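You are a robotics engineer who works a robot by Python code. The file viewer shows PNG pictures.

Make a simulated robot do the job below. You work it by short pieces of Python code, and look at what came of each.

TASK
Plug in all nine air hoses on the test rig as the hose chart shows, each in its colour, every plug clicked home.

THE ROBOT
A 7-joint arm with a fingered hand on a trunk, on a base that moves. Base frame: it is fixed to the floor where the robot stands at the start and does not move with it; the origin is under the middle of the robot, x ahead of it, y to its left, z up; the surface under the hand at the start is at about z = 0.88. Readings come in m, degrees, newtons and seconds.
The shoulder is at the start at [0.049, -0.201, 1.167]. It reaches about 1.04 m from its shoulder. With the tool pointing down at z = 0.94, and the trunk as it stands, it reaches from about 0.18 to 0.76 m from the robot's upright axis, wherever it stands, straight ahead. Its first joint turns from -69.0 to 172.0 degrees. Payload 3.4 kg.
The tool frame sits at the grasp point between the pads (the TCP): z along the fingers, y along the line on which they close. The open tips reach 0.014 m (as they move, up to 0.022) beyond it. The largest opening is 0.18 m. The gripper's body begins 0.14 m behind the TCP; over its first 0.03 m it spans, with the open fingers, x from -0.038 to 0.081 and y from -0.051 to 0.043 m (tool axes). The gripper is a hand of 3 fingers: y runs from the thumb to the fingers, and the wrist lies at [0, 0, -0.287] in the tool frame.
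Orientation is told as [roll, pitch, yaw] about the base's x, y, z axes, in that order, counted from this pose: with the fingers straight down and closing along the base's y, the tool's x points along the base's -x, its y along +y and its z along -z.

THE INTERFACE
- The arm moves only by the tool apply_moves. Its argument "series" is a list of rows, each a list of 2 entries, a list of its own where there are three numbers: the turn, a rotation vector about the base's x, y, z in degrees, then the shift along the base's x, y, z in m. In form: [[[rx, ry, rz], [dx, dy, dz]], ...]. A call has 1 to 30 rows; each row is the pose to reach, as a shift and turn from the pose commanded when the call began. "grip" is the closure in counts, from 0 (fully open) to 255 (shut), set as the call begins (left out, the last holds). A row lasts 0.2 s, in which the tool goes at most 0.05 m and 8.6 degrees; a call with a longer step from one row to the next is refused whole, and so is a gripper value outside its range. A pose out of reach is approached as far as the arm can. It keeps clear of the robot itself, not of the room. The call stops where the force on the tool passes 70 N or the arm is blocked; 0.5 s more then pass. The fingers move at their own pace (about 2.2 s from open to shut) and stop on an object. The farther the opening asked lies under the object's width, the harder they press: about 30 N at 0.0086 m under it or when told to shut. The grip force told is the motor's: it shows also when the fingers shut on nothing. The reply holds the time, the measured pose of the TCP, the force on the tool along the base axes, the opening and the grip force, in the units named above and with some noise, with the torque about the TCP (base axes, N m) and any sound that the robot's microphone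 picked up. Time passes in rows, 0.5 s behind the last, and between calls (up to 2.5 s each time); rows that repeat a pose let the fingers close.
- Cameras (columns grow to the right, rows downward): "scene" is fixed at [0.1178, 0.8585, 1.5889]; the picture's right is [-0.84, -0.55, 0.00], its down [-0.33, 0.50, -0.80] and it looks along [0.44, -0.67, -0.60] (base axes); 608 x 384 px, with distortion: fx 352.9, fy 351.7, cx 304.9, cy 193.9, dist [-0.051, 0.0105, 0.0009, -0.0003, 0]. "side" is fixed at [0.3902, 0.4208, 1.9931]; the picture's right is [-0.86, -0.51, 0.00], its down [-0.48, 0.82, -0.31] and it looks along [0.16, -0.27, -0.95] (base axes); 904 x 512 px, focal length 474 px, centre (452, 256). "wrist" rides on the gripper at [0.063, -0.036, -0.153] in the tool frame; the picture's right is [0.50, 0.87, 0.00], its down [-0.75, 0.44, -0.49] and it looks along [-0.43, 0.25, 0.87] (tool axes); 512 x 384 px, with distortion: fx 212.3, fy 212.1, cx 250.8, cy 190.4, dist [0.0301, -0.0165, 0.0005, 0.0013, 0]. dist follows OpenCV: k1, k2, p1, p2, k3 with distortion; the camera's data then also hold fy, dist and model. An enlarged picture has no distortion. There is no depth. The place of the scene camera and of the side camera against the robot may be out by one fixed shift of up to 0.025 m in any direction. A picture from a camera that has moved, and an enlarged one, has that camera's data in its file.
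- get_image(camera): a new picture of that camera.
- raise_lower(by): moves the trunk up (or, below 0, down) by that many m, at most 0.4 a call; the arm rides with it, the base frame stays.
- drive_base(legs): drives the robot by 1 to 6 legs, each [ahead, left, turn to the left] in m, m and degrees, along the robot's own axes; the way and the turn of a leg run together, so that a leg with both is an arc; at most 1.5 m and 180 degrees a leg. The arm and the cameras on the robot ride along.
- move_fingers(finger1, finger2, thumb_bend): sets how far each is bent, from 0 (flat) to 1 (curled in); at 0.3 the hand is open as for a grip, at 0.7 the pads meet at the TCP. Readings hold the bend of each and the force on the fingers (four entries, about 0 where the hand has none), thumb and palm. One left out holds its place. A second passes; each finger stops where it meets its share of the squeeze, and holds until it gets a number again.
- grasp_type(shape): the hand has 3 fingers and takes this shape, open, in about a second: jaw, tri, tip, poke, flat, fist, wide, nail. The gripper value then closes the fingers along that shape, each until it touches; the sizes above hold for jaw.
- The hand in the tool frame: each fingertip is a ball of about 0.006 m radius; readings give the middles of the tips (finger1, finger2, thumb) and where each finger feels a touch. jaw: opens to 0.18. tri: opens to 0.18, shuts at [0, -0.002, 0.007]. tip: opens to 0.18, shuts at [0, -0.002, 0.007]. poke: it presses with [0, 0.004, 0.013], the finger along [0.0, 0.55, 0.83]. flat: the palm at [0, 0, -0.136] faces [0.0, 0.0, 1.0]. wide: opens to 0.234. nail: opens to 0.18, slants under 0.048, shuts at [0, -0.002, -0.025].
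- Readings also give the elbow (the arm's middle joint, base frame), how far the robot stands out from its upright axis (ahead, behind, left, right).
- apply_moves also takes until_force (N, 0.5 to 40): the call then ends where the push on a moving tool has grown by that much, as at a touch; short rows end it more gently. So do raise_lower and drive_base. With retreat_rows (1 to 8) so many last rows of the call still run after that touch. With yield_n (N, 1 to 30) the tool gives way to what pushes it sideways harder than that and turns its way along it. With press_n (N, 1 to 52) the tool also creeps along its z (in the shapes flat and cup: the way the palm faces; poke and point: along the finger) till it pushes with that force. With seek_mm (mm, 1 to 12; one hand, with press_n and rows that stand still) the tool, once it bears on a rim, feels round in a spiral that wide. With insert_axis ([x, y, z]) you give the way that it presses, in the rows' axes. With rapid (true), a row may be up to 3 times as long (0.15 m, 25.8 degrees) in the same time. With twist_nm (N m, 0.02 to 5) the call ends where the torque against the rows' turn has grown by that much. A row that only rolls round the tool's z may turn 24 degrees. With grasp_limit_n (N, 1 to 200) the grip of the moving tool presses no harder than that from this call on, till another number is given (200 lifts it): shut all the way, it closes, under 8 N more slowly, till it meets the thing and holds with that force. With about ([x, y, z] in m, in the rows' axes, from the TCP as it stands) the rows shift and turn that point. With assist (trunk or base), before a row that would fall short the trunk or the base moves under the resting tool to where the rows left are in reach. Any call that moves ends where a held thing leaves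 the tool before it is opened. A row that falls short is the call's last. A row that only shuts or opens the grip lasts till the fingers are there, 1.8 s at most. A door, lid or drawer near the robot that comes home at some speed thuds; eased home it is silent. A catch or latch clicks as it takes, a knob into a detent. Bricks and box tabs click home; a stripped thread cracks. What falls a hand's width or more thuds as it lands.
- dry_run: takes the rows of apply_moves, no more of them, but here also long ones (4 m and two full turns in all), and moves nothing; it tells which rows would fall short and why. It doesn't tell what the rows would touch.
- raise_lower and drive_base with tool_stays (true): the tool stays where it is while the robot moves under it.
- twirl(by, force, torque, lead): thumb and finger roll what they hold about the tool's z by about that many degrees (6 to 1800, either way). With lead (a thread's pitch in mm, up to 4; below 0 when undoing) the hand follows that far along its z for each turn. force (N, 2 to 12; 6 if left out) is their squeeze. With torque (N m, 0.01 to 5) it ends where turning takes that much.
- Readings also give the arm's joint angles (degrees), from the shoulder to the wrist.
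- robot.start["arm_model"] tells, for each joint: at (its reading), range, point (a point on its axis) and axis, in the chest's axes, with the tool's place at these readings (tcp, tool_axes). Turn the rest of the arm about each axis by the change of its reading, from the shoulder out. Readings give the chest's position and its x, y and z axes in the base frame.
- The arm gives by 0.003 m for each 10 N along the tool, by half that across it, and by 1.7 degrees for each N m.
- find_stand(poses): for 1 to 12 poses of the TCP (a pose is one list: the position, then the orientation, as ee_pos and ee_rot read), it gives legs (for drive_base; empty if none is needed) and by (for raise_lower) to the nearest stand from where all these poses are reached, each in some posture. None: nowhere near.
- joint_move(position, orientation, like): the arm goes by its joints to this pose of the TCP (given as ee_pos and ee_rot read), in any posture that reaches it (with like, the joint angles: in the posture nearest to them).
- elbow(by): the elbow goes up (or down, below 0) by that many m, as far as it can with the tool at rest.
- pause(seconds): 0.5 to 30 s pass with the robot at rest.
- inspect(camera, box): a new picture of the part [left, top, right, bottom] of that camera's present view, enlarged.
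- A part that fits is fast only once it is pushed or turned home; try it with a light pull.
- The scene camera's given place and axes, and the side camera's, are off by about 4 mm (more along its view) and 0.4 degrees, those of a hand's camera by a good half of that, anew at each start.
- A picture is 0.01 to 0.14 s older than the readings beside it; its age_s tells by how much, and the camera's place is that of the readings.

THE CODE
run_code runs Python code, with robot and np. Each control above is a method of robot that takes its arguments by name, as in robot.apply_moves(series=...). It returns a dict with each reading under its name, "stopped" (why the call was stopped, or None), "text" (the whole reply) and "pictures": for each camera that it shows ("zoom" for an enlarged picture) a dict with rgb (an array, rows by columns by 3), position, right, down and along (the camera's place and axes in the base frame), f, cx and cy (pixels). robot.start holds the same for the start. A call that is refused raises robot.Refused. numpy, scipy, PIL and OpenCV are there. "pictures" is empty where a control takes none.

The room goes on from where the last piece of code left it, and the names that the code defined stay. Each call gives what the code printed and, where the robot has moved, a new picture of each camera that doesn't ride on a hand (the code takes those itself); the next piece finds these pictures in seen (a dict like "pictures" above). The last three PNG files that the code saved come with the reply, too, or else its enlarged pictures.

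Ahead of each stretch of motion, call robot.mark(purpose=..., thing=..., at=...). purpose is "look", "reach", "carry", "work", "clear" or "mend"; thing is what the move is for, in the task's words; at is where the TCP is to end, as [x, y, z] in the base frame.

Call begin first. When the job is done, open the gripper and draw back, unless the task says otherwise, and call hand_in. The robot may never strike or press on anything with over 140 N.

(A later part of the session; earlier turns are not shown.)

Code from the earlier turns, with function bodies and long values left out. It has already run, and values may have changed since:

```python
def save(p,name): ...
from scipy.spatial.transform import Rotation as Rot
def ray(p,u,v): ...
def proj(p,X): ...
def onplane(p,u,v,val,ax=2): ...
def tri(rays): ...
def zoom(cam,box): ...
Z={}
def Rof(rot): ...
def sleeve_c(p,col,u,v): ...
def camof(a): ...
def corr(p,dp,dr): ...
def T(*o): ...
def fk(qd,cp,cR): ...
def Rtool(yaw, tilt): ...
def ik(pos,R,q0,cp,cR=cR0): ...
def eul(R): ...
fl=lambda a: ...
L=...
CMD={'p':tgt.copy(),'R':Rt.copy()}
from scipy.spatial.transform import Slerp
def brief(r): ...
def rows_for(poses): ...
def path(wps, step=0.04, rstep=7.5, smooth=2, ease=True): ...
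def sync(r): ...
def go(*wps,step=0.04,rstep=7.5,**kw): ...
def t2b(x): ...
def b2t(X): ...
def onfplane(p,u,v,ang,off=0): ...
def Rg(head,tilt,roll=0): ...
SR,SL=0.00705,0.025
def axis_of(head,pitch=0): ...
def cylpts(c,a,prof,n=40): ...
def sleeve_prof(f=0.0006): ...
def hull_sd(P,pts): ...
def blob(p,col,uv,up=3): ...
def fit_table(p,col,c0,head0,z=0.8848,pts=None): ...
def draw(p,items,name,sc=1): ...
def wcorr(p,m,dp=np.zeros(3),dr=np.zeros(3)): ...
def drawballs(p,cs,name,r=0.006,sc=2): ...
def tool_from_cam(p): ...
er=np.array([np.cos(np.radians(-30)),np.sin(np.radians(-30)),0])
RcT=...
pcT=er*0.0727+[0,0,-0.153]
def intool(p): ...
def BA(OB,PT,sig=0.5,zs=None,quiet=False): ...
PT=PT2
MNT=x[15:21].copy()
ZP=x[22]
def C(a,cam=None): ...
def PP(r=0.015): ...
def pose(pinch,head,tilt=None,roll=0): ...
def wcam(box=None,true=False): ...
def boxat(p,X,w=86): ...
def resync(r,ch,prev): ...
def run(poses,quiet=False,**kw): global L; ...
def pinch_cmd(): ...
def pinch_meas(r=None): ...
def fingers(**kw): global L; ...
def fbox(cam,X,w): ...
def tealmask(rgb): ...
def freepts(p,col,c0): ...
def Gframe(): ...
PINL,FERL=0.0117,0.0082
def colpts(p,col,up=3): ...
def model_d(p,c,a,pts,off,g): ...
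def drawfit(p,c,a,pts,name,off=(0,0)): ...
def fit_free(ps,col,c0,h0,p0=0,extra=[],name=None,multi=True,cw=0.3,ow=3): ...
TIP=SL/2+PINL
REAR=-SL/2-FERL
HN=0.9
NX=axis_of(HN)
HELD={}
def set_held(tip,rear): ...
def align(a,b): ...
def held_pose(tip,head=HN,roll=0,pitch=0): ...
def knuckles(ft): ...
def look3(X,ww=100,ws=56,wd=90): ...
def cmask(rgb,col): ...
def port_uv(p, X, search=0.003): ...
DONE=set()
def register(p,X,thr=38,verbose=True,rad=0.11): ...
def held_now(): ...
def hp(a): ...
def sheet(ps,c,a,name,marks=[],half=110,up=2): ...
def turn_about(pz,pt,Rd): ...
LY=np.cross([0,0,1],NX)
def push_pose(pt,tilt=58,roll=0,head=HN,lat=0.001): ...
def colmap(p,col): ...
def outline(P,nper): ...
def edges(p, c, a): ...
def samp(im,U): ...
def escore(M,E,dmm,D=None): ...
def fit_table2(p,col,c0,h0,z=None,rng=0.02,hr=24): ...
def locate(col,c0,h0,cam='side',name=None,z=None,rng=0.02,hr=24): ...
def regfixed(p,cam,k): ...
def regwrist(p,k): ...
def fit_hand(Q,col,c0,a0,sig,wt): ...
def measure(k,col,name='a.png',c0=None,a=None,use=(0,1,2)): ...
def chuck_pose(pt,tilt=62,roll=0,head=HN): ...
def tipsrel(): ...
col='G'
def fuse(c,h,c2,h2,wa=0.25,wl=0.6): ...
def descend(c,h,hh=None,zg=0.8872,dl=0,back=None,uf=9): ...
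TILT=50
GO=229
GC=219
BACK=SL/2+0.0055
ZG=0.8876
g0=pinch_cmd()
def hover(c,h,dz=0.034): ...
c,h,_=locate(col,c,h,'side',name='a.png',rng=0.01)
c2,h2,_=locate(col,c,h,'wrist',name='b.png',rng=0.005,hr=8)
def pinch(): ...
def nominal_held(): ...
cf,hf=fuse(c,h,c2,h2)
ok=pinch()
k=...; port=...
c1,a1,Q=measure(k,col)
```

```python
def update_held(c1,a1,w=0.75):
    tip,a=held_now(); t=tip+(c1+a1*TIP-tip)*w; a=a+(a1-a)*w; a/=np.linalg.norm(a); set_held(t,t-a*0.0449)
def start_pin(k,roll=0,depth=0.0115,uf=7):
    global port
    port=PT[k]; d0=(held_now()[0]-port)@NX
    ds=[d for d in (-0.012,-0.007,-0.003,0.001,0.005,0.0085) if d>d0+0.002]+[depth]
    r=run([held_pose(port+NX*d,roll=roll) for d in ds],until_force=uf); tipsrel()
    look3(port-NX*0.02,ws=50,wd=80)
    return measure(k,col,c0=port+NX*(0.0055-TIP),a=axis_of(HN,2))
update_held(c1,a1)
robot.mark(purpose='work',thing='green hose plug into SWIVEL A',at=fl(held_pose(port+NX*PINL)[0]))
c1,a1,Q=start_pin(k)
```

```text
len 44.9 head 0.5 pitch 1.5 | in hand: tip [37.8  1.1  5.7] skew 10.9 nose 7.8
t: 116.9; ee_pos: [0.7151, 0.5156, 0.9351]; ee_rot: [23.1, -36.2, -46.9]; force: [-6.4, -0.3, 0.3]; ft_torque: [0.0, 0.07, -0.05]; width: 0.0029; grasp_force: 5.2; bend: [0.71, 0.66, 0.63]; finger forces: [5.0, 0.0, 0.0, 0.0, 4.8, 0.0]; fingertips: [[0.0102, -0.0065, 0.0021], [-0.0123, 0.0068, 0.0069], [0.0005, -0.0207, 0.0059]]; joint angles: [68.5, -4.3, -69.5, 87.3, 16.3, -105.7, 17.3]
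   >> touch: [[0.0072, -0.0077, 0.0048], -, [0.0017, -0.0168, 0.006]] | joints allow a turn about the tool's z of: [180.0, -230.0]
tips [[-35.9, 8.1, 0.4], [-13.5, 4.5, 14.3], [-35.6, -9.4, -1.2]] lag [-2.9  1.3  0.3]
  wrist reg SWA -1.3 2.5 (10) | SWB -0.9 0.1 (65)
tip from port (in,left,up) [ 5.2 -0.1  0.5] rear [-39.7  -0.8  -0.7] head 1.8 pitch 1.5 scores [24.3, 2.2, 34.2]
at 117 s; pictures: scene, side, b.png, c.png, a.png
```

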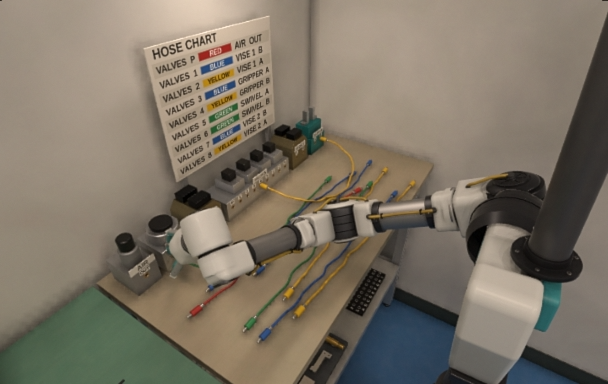

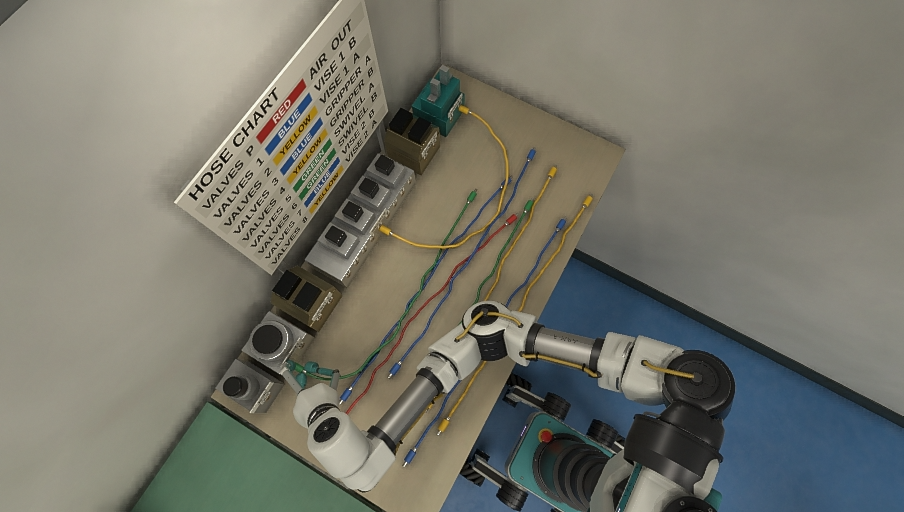

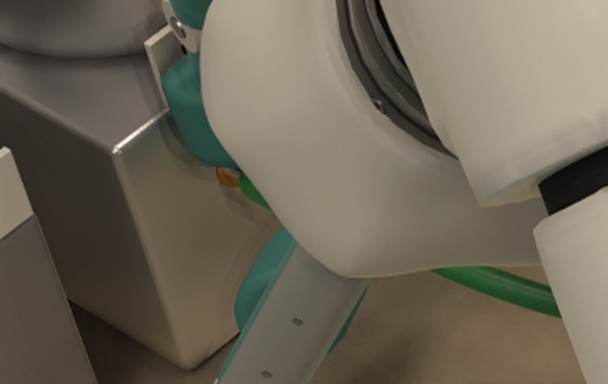

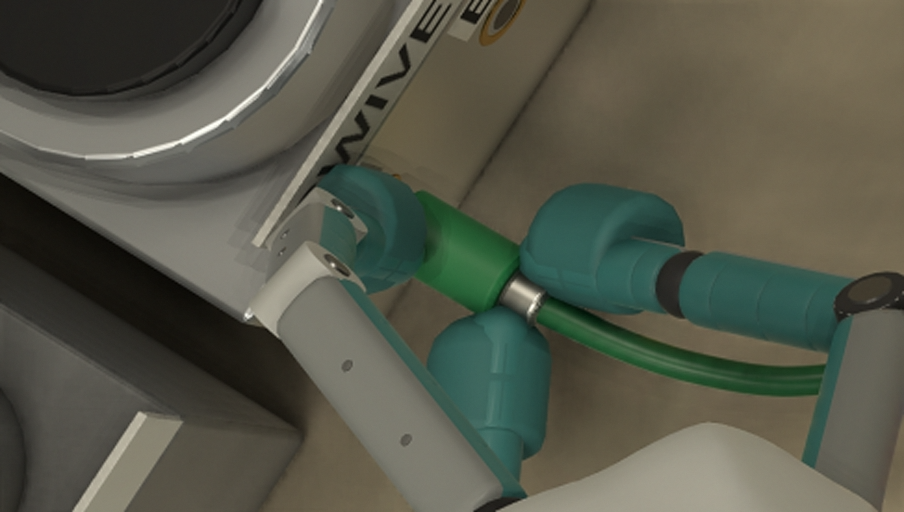

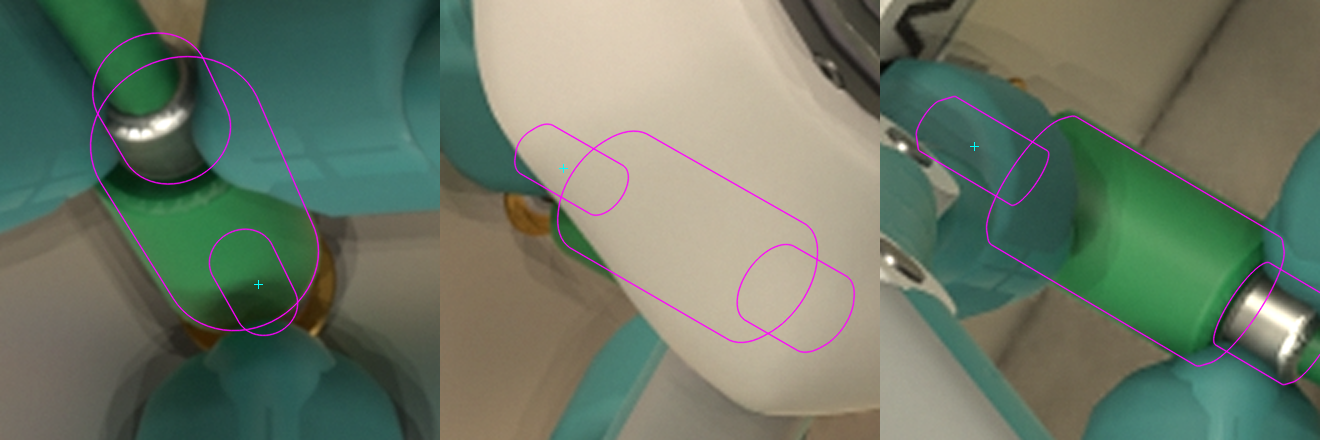

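```python
TC_=65
def chuck_pt(depth=0.0063): return port+NX*(depth-PINL-0.0175)+[0,0,0.001]
def to_chuck(roll=0,depth=0.0063):
    pt=chuck_pt(depth); fin=chuck_pose(pt,TC_,roll)
    mid=chuck_pose(pt-NX*0.0085+[0,0,0.004],54,roll)
    p0=(CMD['p'].copy(),CMD['R'].copy())
    lat=(mid[0]-p0[0])@LY
    first=(p0[0]-NX*0.003+LY*lat*0.45,Slerp([0,1],Rot.from_matrix([p0[1],mid[1]]))(0.3).as_matrix())
    CMD_=dict(CMD); CMD['p'],CMD['R']=first
    ps=[first]+path([mid,fin],step=0.006,rstep=6,ease=False,smooth=1); CMD.update(CMD_)
    r=run(ps,grip=GC); tipsrel()
    look3(port-NX*0.02,ws=50,wd=80)
    return measure(k,col,c0=port+NX*(depth-TIP),a=axis_of(HN,4))
c1,a1,Q=to_chuck()
```

```text
t: 118.4; ee_pos: [0.7147, 0.508, 0.9287]; ee_rot: [46.8, -51.7, -52.8]; force: [-2.1, 0.5, -0.6]; ft_torque: [-0.02, 0.06, -0.02]; width: 0.0207; grasp_force: 0.1; bend: [0.71, 0.66, 0.65]; finger forces: [1.8, 0.1, 0.0, 0.0, 0.2, 0.1]; fingertips: [[0.0129, -0.01, 0.002], [-0.0123, 0.0068, 0.0069], [-0.0002, -0.0172, 0.0067]]; joint angles: [62.6, 7.9, -82.7, 99.9, -6.8, -90.8, 22.1]
   >> touch: [[0.0075, -0.0073, 0.0043], -, [0.0012, -0.0107, 0.0054]] | joints allow a turn about the tool's z of: [190.0, -260.0]
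tips [[-33.9, -2.4, -11.9], [-16.6, -0.4, 13.4], [-26.3, -15.2, -6.8]] lag [ 0.4 -0.2 -0.3]
  wrist reg SWA 1.3 -1.2 (17) | SWB 1.4 2.8 (12)
tip from port (in,left,up) [5.4 0.1 0.8] rear [-39.3  -3.8  -0.2] head 5.9 pitch 1.2 scores [16.4, 37.2, 12.9]
at 119 s; pictures: scene, side, b.png, c.png, a.png
```

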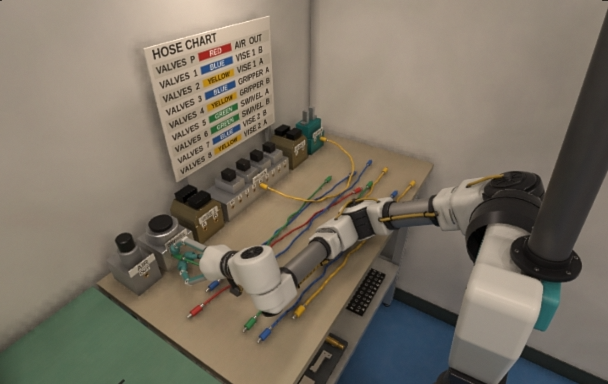

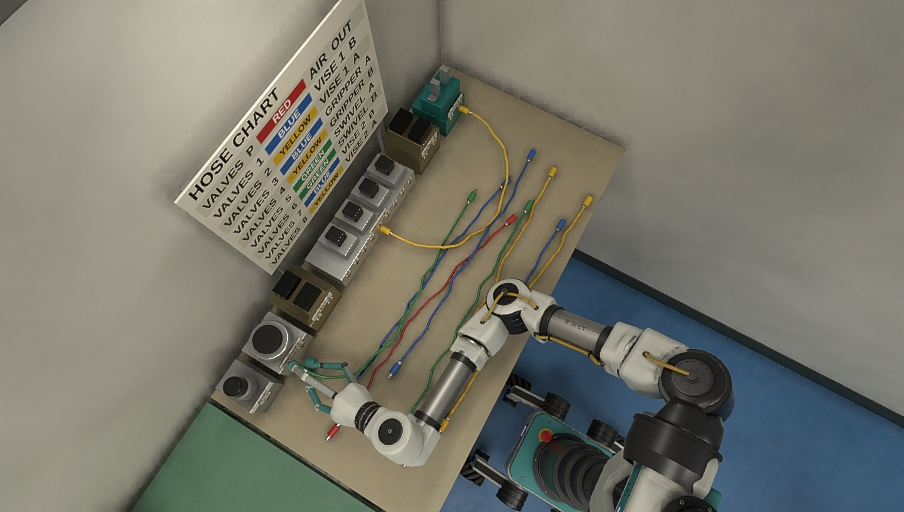

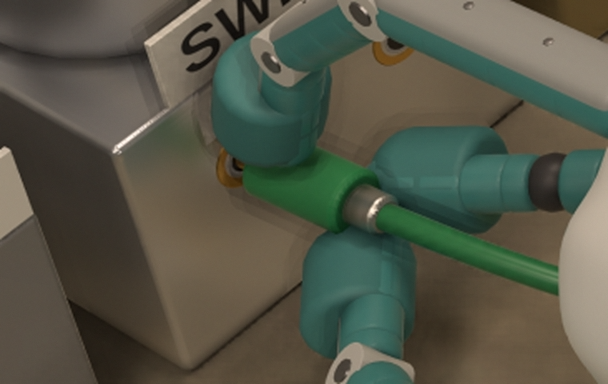

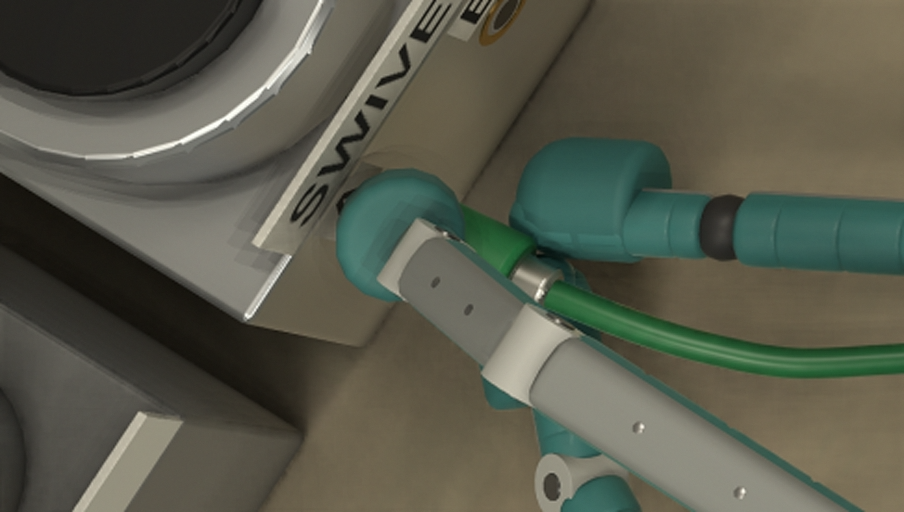

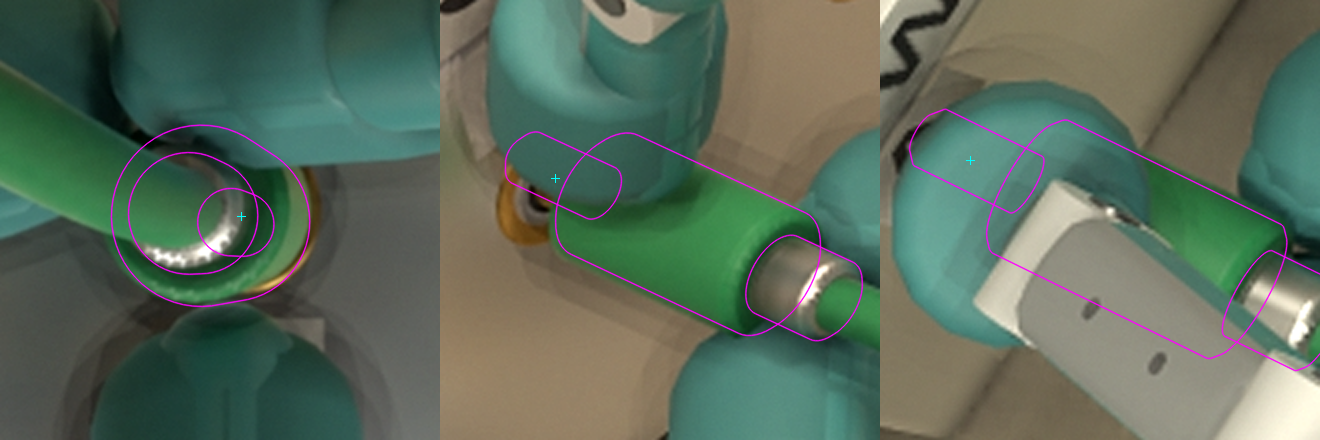

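```python
r=fingers(finger1=0.64,finger2=0.64,thumb_bend=0.64); tipsrel()
look3(port-NX*0.02,ws=50,wd=80); c1,a1,Q=measure(k,col,c0=port+NX*(0.006-TIP),a=axis_of(HN,4))
```

```text
t: 119.9; ee_pos: [0.7148, 0.5074, 0.9298]; ee_rot: [46.9, -51.9, -53.0]; force: [0.8, -0.2, 0.2]; ft_torque: [-0.03, 0.02, 0.01]; width: 0.0195; grasp_force: 0.1; bend: [0.64, 0.64, 0.63]; finger forces: [0.0, 0.0, 0.1, 0.1, 0.0, 0.0]; fingertips: [[0.0173, 0.0097, 0.0066], [-0.0175, 0.0102, 0.0074], [0.0007, -0.0209, 0.0069]]; joint angles: [62.6, 7.8, -82.7, 99.9, -6.9, -90.8, 22.1]
   >> mean force: [-0.41, 0.16, -0.17]
tips [[-27.0, 16.2, -7.3], [-13.5, -0.7, 20.0], [-27.2, -18.6, -8.1]] lag [ 0.5 -0.8  0.8]
  wrist reg SWA 1.8 -0.6 (16) | SWB 1.6 2.3 (16)
tip from port (in,left,up) [5.3 0.2 0.3] rear [-39.4  -3.6  -0.7] head 5.8 pitch 1.2 scores [15.4, 53.9, 25.6]
at 120 s; pictures: scene, side, b.png, c.png, a.png
```

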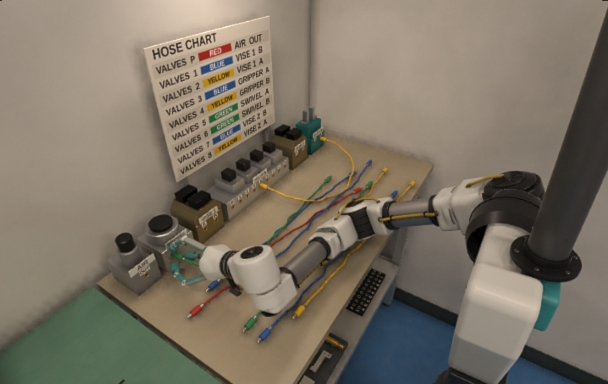

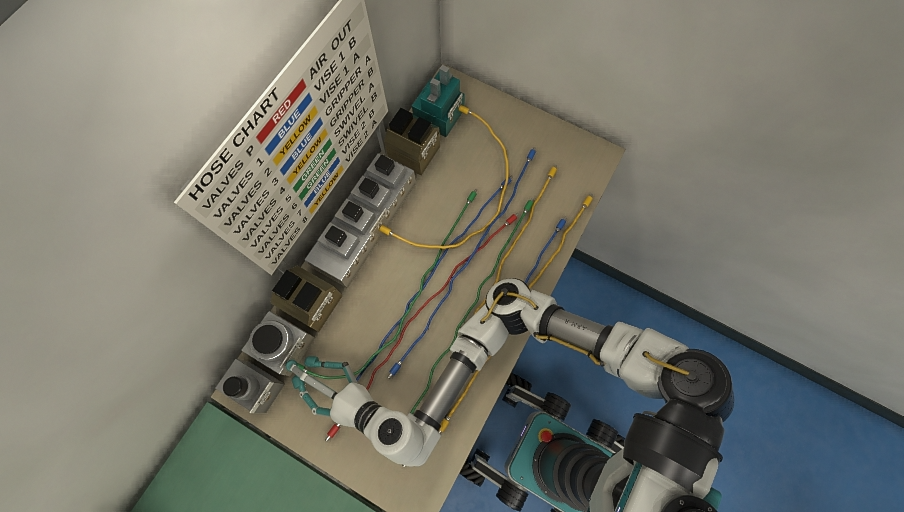

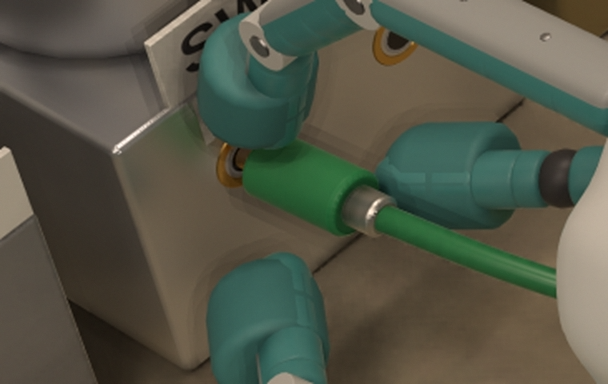

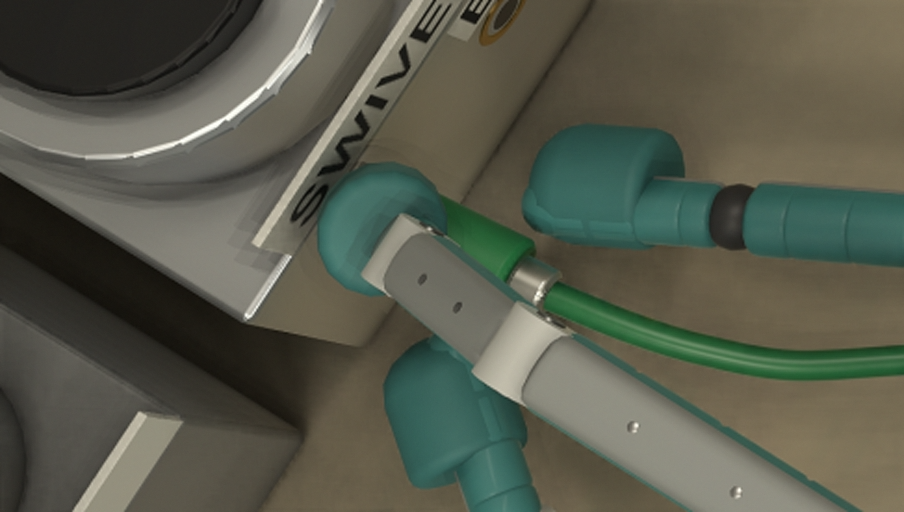

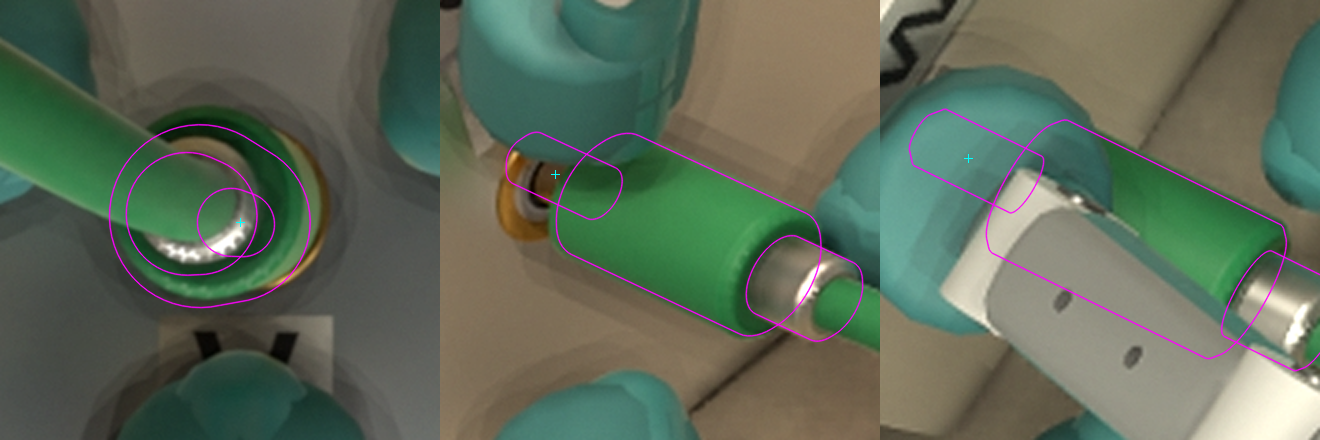

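```python
def clamp():
    p0=(CMD['p'].copy(),CMD['R'].copy())
    r=run([p0]*3,grip=255,quiet=True)
    if r['grasp_force']<15: r=run([p0]*2,quiet=True)
    brief(r); tipsrel(); ff=r['finger forces']
    return min(ff[0],ff[1],ff[4])>12
def push(segs=((0.003,0.006,0.009,0.012),(0.014,0.016),(0.018,0.020))):
    p0=(CMD['p'].copy(),CMD['R'].copy())
    for seg in segs:
        r=run([(p0[0]+NX*d,p0[1]) for d in seg]); tipsrel()
        if 'snap' in r['text'] or r['stopped'] or r['force'][0]<-31: break
    return 'snap' in r['text']
if clamp():
    sn=push(); print('SNAP',sn)
look3(port-NX*0.02,ws=50,wd=80)
```

```text
t: 121.5; ee_pos: [0.7145, 0.5073, 0.9292]; ee_rot: [47.2, -52.0, -53.2]; force: [2.7, 0.0, 3.1]; ft_torque: [0.05, -0.14, 0.05]; width: 0.0153; grasp_force: 29.8; bend: [0.69, 0.69, 0.66]; finger forces: [24.5, 25.6, 0.1, 0.0, 24.9, 0.0]; fingertips: [[0.0085, 0.0061, 0.0064], [-0.0076, 0.0062, 0.0061], [0.0003, -0.0122, 0.0063]]; joint angles: [62.7, 7.9, -82.8, 99.8, -7.1, -90.6, 22.2]
   >> mean force: [0.38, 0.17, 0.79] | touch: [[0.0064, 0.0037, 0.0059], [-0.0075, 0.0036, 0.009], [0.0001, -0.0087, 0.0051]] | joints allow a turn about the tool's z of: [190.0, -260.0]
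tips [[-25.0, 8.6, -2.5], [-19.4, 0.7, 10.4], [-26.0, -11.3, -4.3]] lag [ 0.2 -0.9  0.2]
t: 123.0; ee_pos: [0.7216, 0.5095, 0.9311]; ee_rot: [47.2, -52.0, -53.1]; force: [-11.5, -1.2, 4.7]; ft_torque: [0.01, -0.12, -0.03]; width: 0.016; grasp_force: 30.0; bend: [0.69, 0.69, 0.66]; finger forces: [28.3, 29.7, 0.0, 0.1, 29.9, 0.0]; fingertips: [[0.0099, 0.0045, 0.0067], [-0.0079, 0.0057, 0.0064], [0.0, -0.0119, 0.005]]; joint angles: [63.0, 7.5, -82.4, 98.3, -6.6, -89.5, 22.0]
   >> touch: [[0.0065, 0.0025, 0.0054], [-0.0063, 0.0032, 0.009], [0.0002, -0.0092, 0.0049]] | joints allow a turn about the tool's z of: [190.0, -260.0] | heard: snap
tips [[-18.4, 10.0, -2.5], [-12.0, 2.2, 12.2], [-19.8, -9.1, -1.4]] lag [-4.7  1.1  2.1]
SNAP True
at 123 s; pictures: scene, side, a.png, b.png, c.png
```

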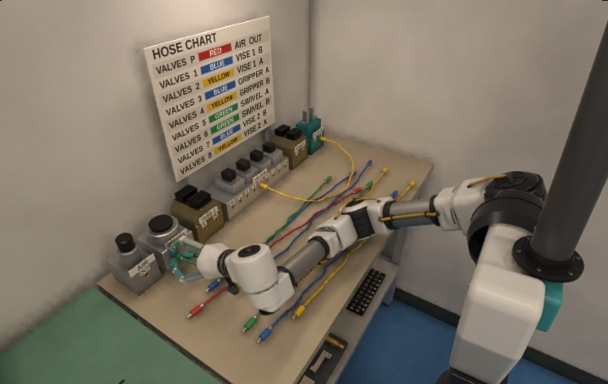

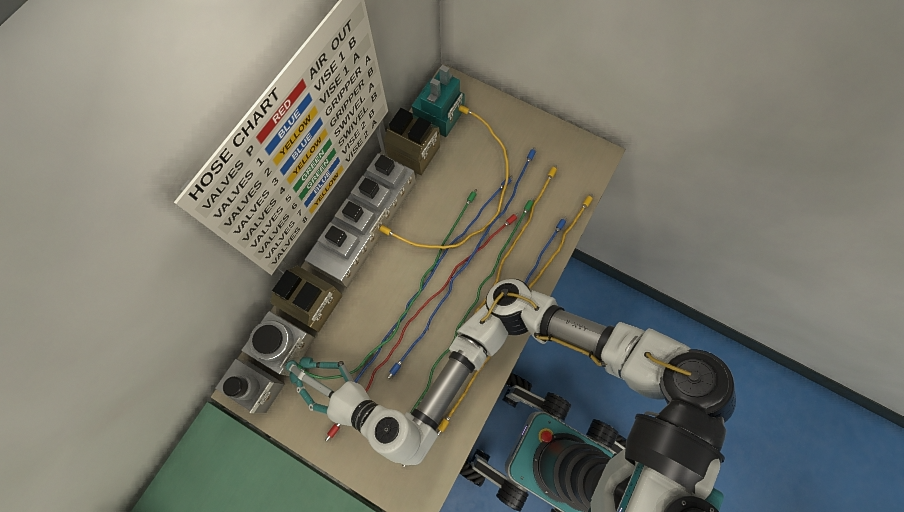

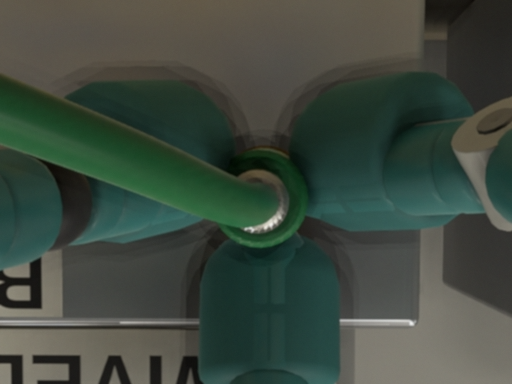

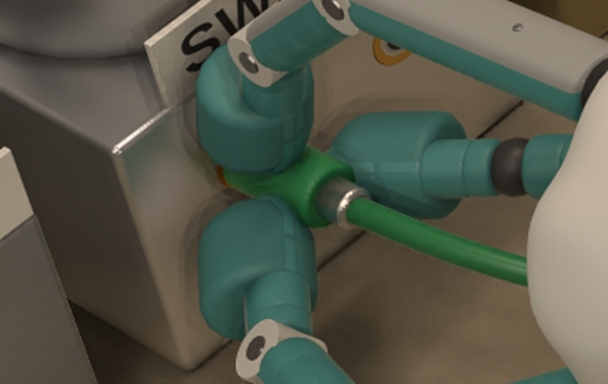

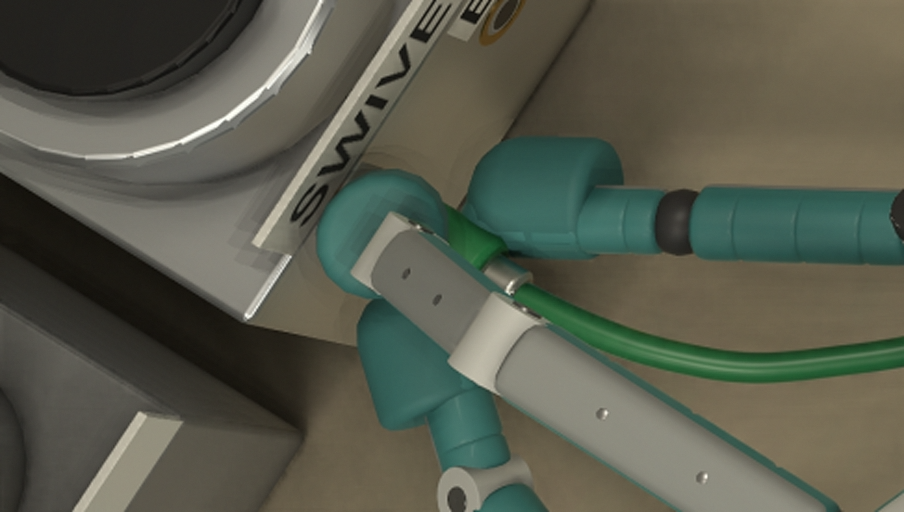

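```python
def pull_check():
    p0=(CMD['p'].copy(),CMD['R'].copy()); m0=np.array(L['ee_pos']); lag=m0-p0[0]
    base=p0[0]+NX*(lag@NX)+(lag-NX*(lag@NX))*0.6
    r=run([((p0[0]+base)/2,p0[1]),(base-NX*0.002,p0[1]),(base-NX*0.0065,p0[1])],quiet=True)
    print('pull %.1f N, hand back %.1f mm'%(r['force'][0],(m0-np.array(r['ee_pos']))@NX*1000),[l for l in r['text'].split('\n') if 'heard' in l or 'stopped' in l])
    return r['force'][0]>4
def release_rows():
    p0=(CMD['p'].copy(),CMD['R'].copy()); b0=p0[0]+NX*0.003; rot=lambda d:Rot.from_rotvec(LY*np.radians(d)).as_matrix()
    return [(b0,p0[1]),(b0-NX*0.001,p0[1]),(b0-NX*0.004,p0[1]),turn_about((b0-NX*0.009+[0,0,0.007],p0[1]),b0,rot(4)),turn_about((b0-NX*0.016+[0,0,0.026],p0[1]),b0,rot(10))]
def release(k):
    robot.mark(purpose='clear',thing='hose plug in '+LABEL[k],at=fl(CMD['p']+[-0.015,0,0.03]))
    r=run(release_rows(),grip=GC,quiet=True); print('released',r['force'],r['finger forces'],r['stopped']); DONE.add(k)
    return not r['stopped']
LABEL={'AIR':'AIR OUT','SWA':'SWIVEL A','SWB':'SWIVEL B','V1A':'VISE 1 A','V1B':'VISE 1 B','V2A':'VISE 2 A','V2B':'VISE 2 B','GA':'GRIPPER A','GB':'GRIPPER B'}
LABEL.update({j:'VALVES '+j for j in 'P12345678'}); CN={'Y':'yellow','G':'green','B':'blue','R':'red'}
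def sideguess(u,v): return onplane(C('sd'),u,v,ZP)
c,h,_=locate('G',sideguess(472,197),-92,'side',name='a.png')
if pull_check() and release(k):
    robot.mark(purpose='reach',thing='green hose plug, other end',at=fl(pose(c-axis_of(h)*BACK,h)[0]))
    r=go(pose([0.67,0.42,1.0],-12),pose([0.63,0.12,0.99],-65),hover(c,h),step=0.045,grip=GO)
    c2,h2,_=locate('G',c,h,'wrist',name='b.png',rng=0.005,hr=8)
    Z['scN']=zoom('scene',fbox('scene',PT['SWA'],70)); save(Z['scN'],'c.png')
```

```text
side centre [ 0.6088 -0.0535  0.8878] d [0.8 0.3] head -89.2 score 59.9
pull 6.6 N, hand back 1.7 mm []
released [-0.8, -0.5, 0.1] [0.0, 0.0, 0.0, 0.0, 0.0, 0.0] None
t: 129.4; ee_pos: [0.6098, -0.0281, 0.9305]; ee_rot: [30.3, -41.6, -130.8]; force: [-0.2, -0.3, 0.1]; ft_torque: [0.02, 0.0, 0.0]; width: 0.0195; grasp_force: 0.1; bend: [0.66, 0.66, 0.65]; finger forces: [0.0, 0.0, 0.1, 0.0, 0.1, 0.0]; fingertips: [[0.0127, 0.0073, 0.0072], [-0.0127, 0.0073, 0.0068], [-0.0001, -0.0156, 0.007]]; joint angles: [116.5, 38.6, -130.3, 106.8, 75.8, -104.9, 92.4]
   >> joints allow a turn about the tool's z of: [80.0, -260.0]
wrist centre [ 0.6088 -0.0488  0.8878] d [0.  4.8] head -89.3 score 59.0
at 129 s; pictures: scene, side, a.png, b.png, c.png
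```

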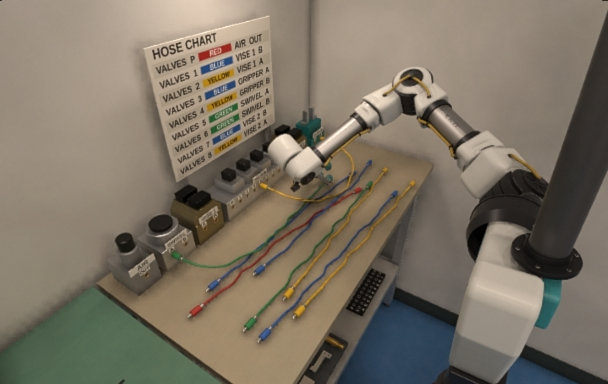

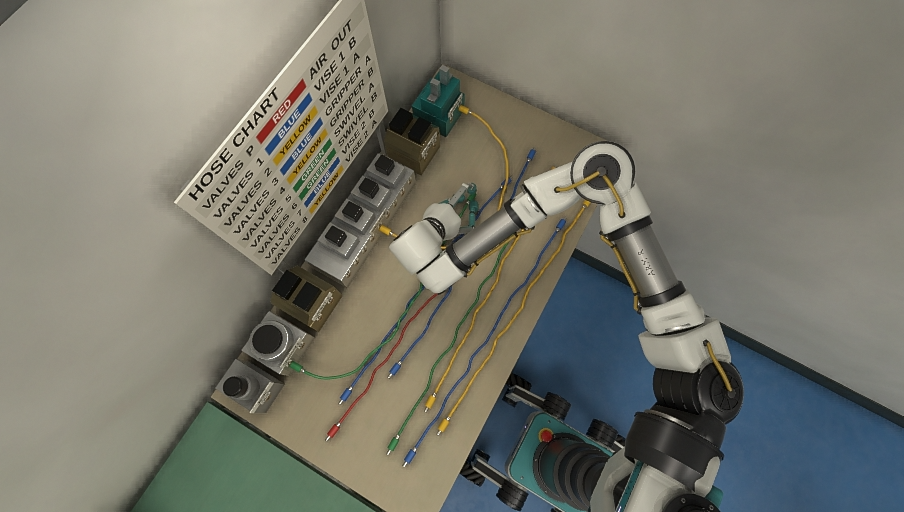

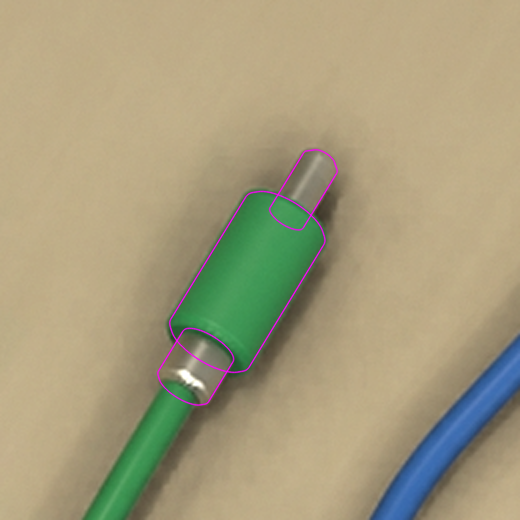

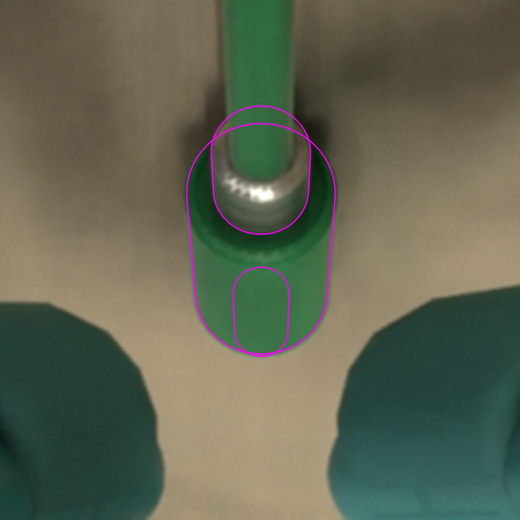

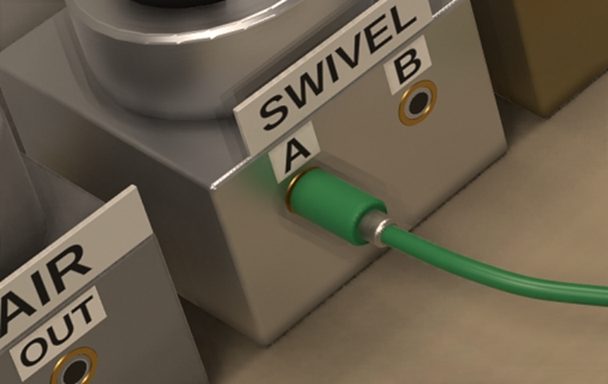

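```python
c3,h3,_=locate('G',c,h,'side',name='a.png',rng=0.006,hr=8)
c4,h4,_=locate('G',c,h,'scene',name='b.png',rng=0.006,hr=8)
W=wcam(); pp,RR=tool_from_cam(W); print((pp-CMD['p'])*1000,(np.array(L['ee_pos'])-CMD['p'])*1000,np.degrees(Rot.from_matrix(RR@CMD['R'].T).as_rotvec()))
```

```text
side centre [ 0.6086 -0.0529  0.8878] d [-0.2  0.7] head -89.9 score 38.5
scene centre [ 0.6116 -0.0459  0.8878] d [2.8 7.7] head -81.3 score 7.4
[-0.5692  0.6127 -3.141 ] [ 1.3737 -1.1154 -1.4995] [ 0.2035  0.3528 -0.0615]
at 129 s; pictures: a.png, b.png
```

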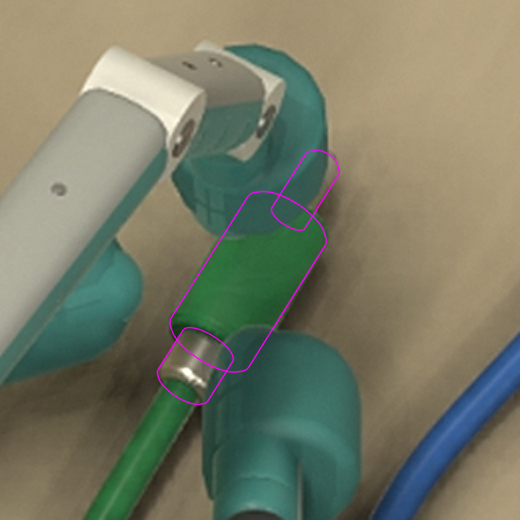

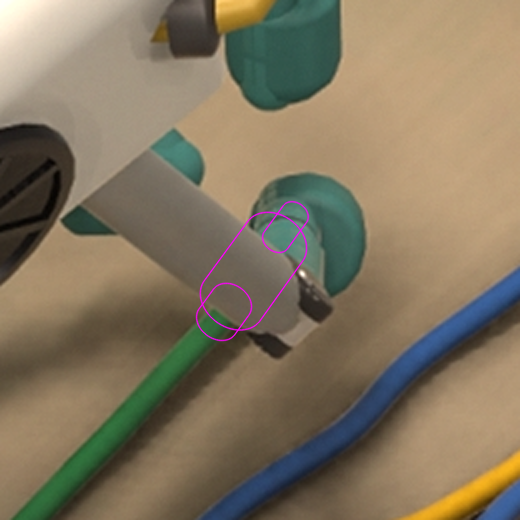

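```python
def wcmd(p):
    q=dict(p); q['position']=CMD['p']+CMD['R']@pcT; Rc=CMD['R']@RcT; q['right'],q['down'],q['along']=Rc.T; return wcorr(q,MNT)
def locate(col,c0,h0,cam='side',name=None,z=None,rng=0.02,hr=24):
    if cam=='wrist': p=wcmd(wcam(boxat(wcmd(wcam()),c0,110)))
    else: p=C(zoom(cam,fbox(cam,c0,110 if cam=='side' else 70)),cam)
    c,h,s=fit_table2(p,col,c0,h0,z,rng,hr)
    print(cam,'centre',c,'d',np.round((c-c0)*1000,1)[:2],'head %.1f score %.1f'%(h,s))
    if name: sheet([p],c,axis_of(h),name,half=130)
    return c,h,p
def descend(c,h,hh=None,back=None,dl=0):
    global L
    hh=h if hh is None else hh
    g=c-axis_of(h)*(BACK if back is None else back)+axis_of(h+90)*dl; g[2]=0.8885
    g0=pinch_cmd(); d=g0-g
    run([pose(g+d*[0.55,0.55,0.82],hh),pose(g+d*[0.15,0.15,0]+[0,0,max(0.018,d[2]*0.55)],hh),pose(g+[0,0,0.011],hh)],quiet=True)
    zs=(0.007,0.0035,0.0015,0,-0.0015,-0.003); ps=[pose(g+[0,0,dz],hh) for dz in zs]
    r=run(ps,until_force=2.0,quiet=True); ff=r['finger forces']
    if max(ff)>0.5 or not r['stopped']:
        r=run([(CMD['p']+[0,0,0.0004+0.0004*max(ff)],CMD['R'])],quiet=True)
    print('down: cmd z %.4f meas'%pinch_cmd()[2],np.round((pinch_meas()-g)*1000,1),'fingers',ff,'->',r['finger forces'],r.get('touch'))
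    return pinch_cmd()[2]<0.8915
c2,h2,_=locate('G',c,h,'wrist',rng=0.005,hr=8)
cf,hf=fuse(c,h,c2,h2,wa=0.15)
ok=descend(cf,hf)
Z['wN']=wcam([208,130,294,195]); save(Z['wN'],'a.png')
if ok: ok=pinch()
Z['wN']=wcam([208,130,294,195]); save(Z['wN'],'b.png')
```

```text
wrist centre [ 0.6097 -0.0568  0.8878] d [ 0.9 -3.3] head -89.3 score 47.2
down: cmd z 0.8892 meas [ 1.2 -0.4  0.1] fingers [0.1, 0.0, 0.0, 0.0, 0.7, 0.0] -> [0.1, 0.1, 0.0, 0.0, 0.6, 0.1] [None, None, [0.0036, -0.0171, 0.0155]]
t: 133.8; ee_pos: [0.6103, -0.0361, 0.8986]; ee_rot: [30.3, -41.7, -130.7]; force: [1.0, 0.2, 0.2]; ft_torque: [0.0, -0.03, -0.02]; width: 0.0025; grasp_force: 3.3; bend: [0.7, 0.66, 0.66]; finger forces: [3.2, 0.0, 0.0, 0.0, 3.6, 0.0]; fingertips: [[0.0062, 0.0016, 0.0065], [-0.0127, 0.0073, 0.0068], [0.0002, -0.0145, 0.0068]]; joint angles: [113.1, 38.8, -131.0, 105.5, 73.2, -102.9, 93.4]
   >> mean force: [-0.02, 0.21, 0.5] | touch: [[0.0051, -0.0028, 0.0068], -, [0.0021, -0.0116, 0.0084]]
pinch: tips 17.2 mm apart, offset -2.9 OK
at 134 s; pictures: scene, side, a.png, b.png
```

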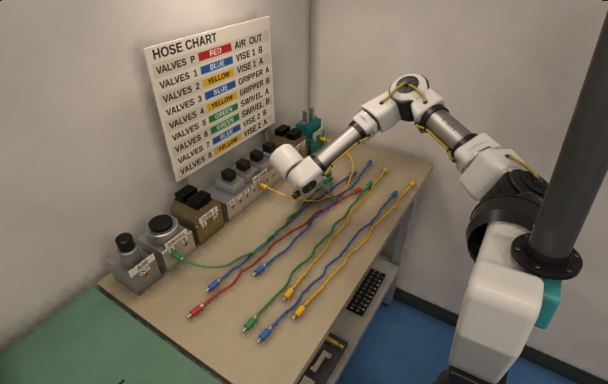

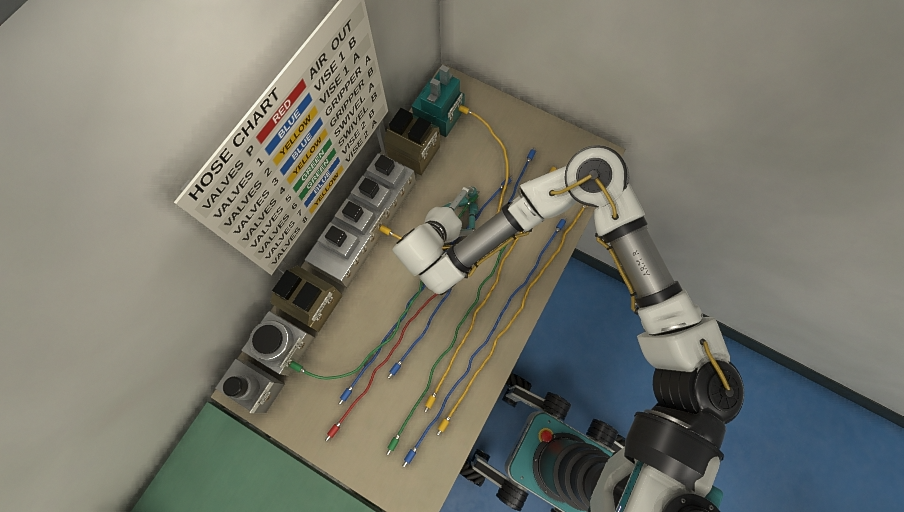

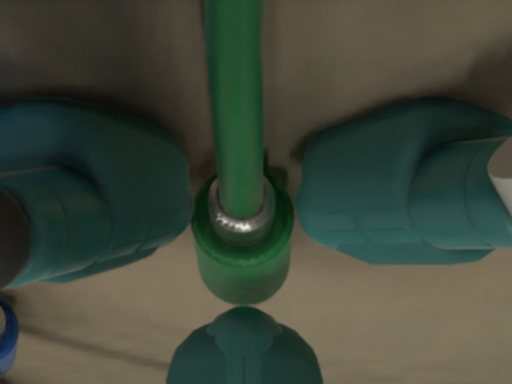

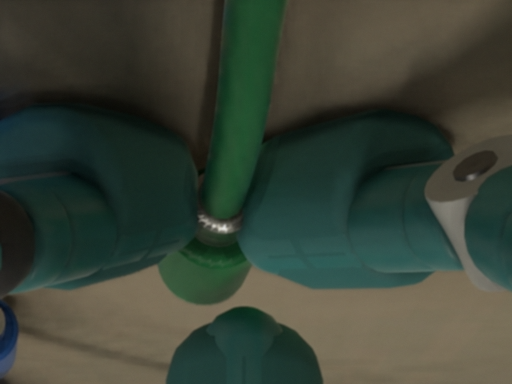

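```python
def nominal_held():
    ft=np.array(L['fingertips']); G=Rg(0,TILT).T
    HELD['a']=G@axis_of(0,1); HELD['tip']=(ft[0]+ft[2])/2+HELD['a']*0.0415
def arrive(k,roll,vias,step=0.03):
    global port,ROLL
    port=PT[k]; ROLL=roll; nominal_held()
    robot.mark(purpose='carry',thing=CN[col]+' hose plug to '+LABEL[k],at=fl(held_pose(port,roll=roll)[0]))
    wps=[(CMD['p']+[0,0,0.022],CMD['R'])]+[held_pose(v[0],v[1],roll=roll*v[2]) for v in vias]+[held_pose(port+[-0.035,0,0.015],HN,roll),held_pose(port-NX*0.016,HN,roll)]
    ps=path(wps,step=step,rstep=7.5)
    for i in range(0,1):
        t=robot.dry_run(series=rows_for(ps[:30]))['text']
        if 'every row is in reach' not in t: print(t); return None
    r=run(ps); print('elbow',r['elbow'])
    if r['stopped']: return None
    look3(port-NX*0.033); return measure(k,col)
k='5'
res=arrive(k,35,[([0.64,-0.05,0.945],-60,0.1),([0.69,0.05,0.95],-15,0.7)])
```

```text
t: 137.6; ee_pos: [0.6918, 0.1051, 0.934]; ee_rot: [56.4, -14.6, -53.4]; force: [0.4, -0.2, -0.6]; ft_torque: [0.01, 0.0, -0.01]; width: 0.0024; grasp_force: 3.0; bend: [0.71, 0.66, 0.66]; finger forces: [3.0, 0.0, 0.0, 0.0, 3.2, 0.0]; fingertips: [[0.0038, 0.0011, 0.0066], [-0.0127, 0.0073, 0.0068], [-0.0001, -0.0158, 0.0074]]; joint angles: [102.1, 77.3, -119.2, 119.9, 32.2, -19.9, 37.5]
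   >> touch: [[0.0032, -0.0016, 0.0079], -, [0.0018, -0.0106, 0.0072]] | joints allow a turn about the tool's z of: [150.0, -230.0]
elbow [0.1694, -0.1867, 1.174]
  wrist reg 5 2.9 1.0 (10) | 6 0.1 -1.2 (79)
tip from port (in,left,up) [-15.4  -8.9   3.2] rear [-58.5   2.3  -2.6] head -13.8 pitch 7.4 scores [17.9, 19.0, 25.5]
at 138 s; pictures: scene, side, b.png, c.png, a.png
```

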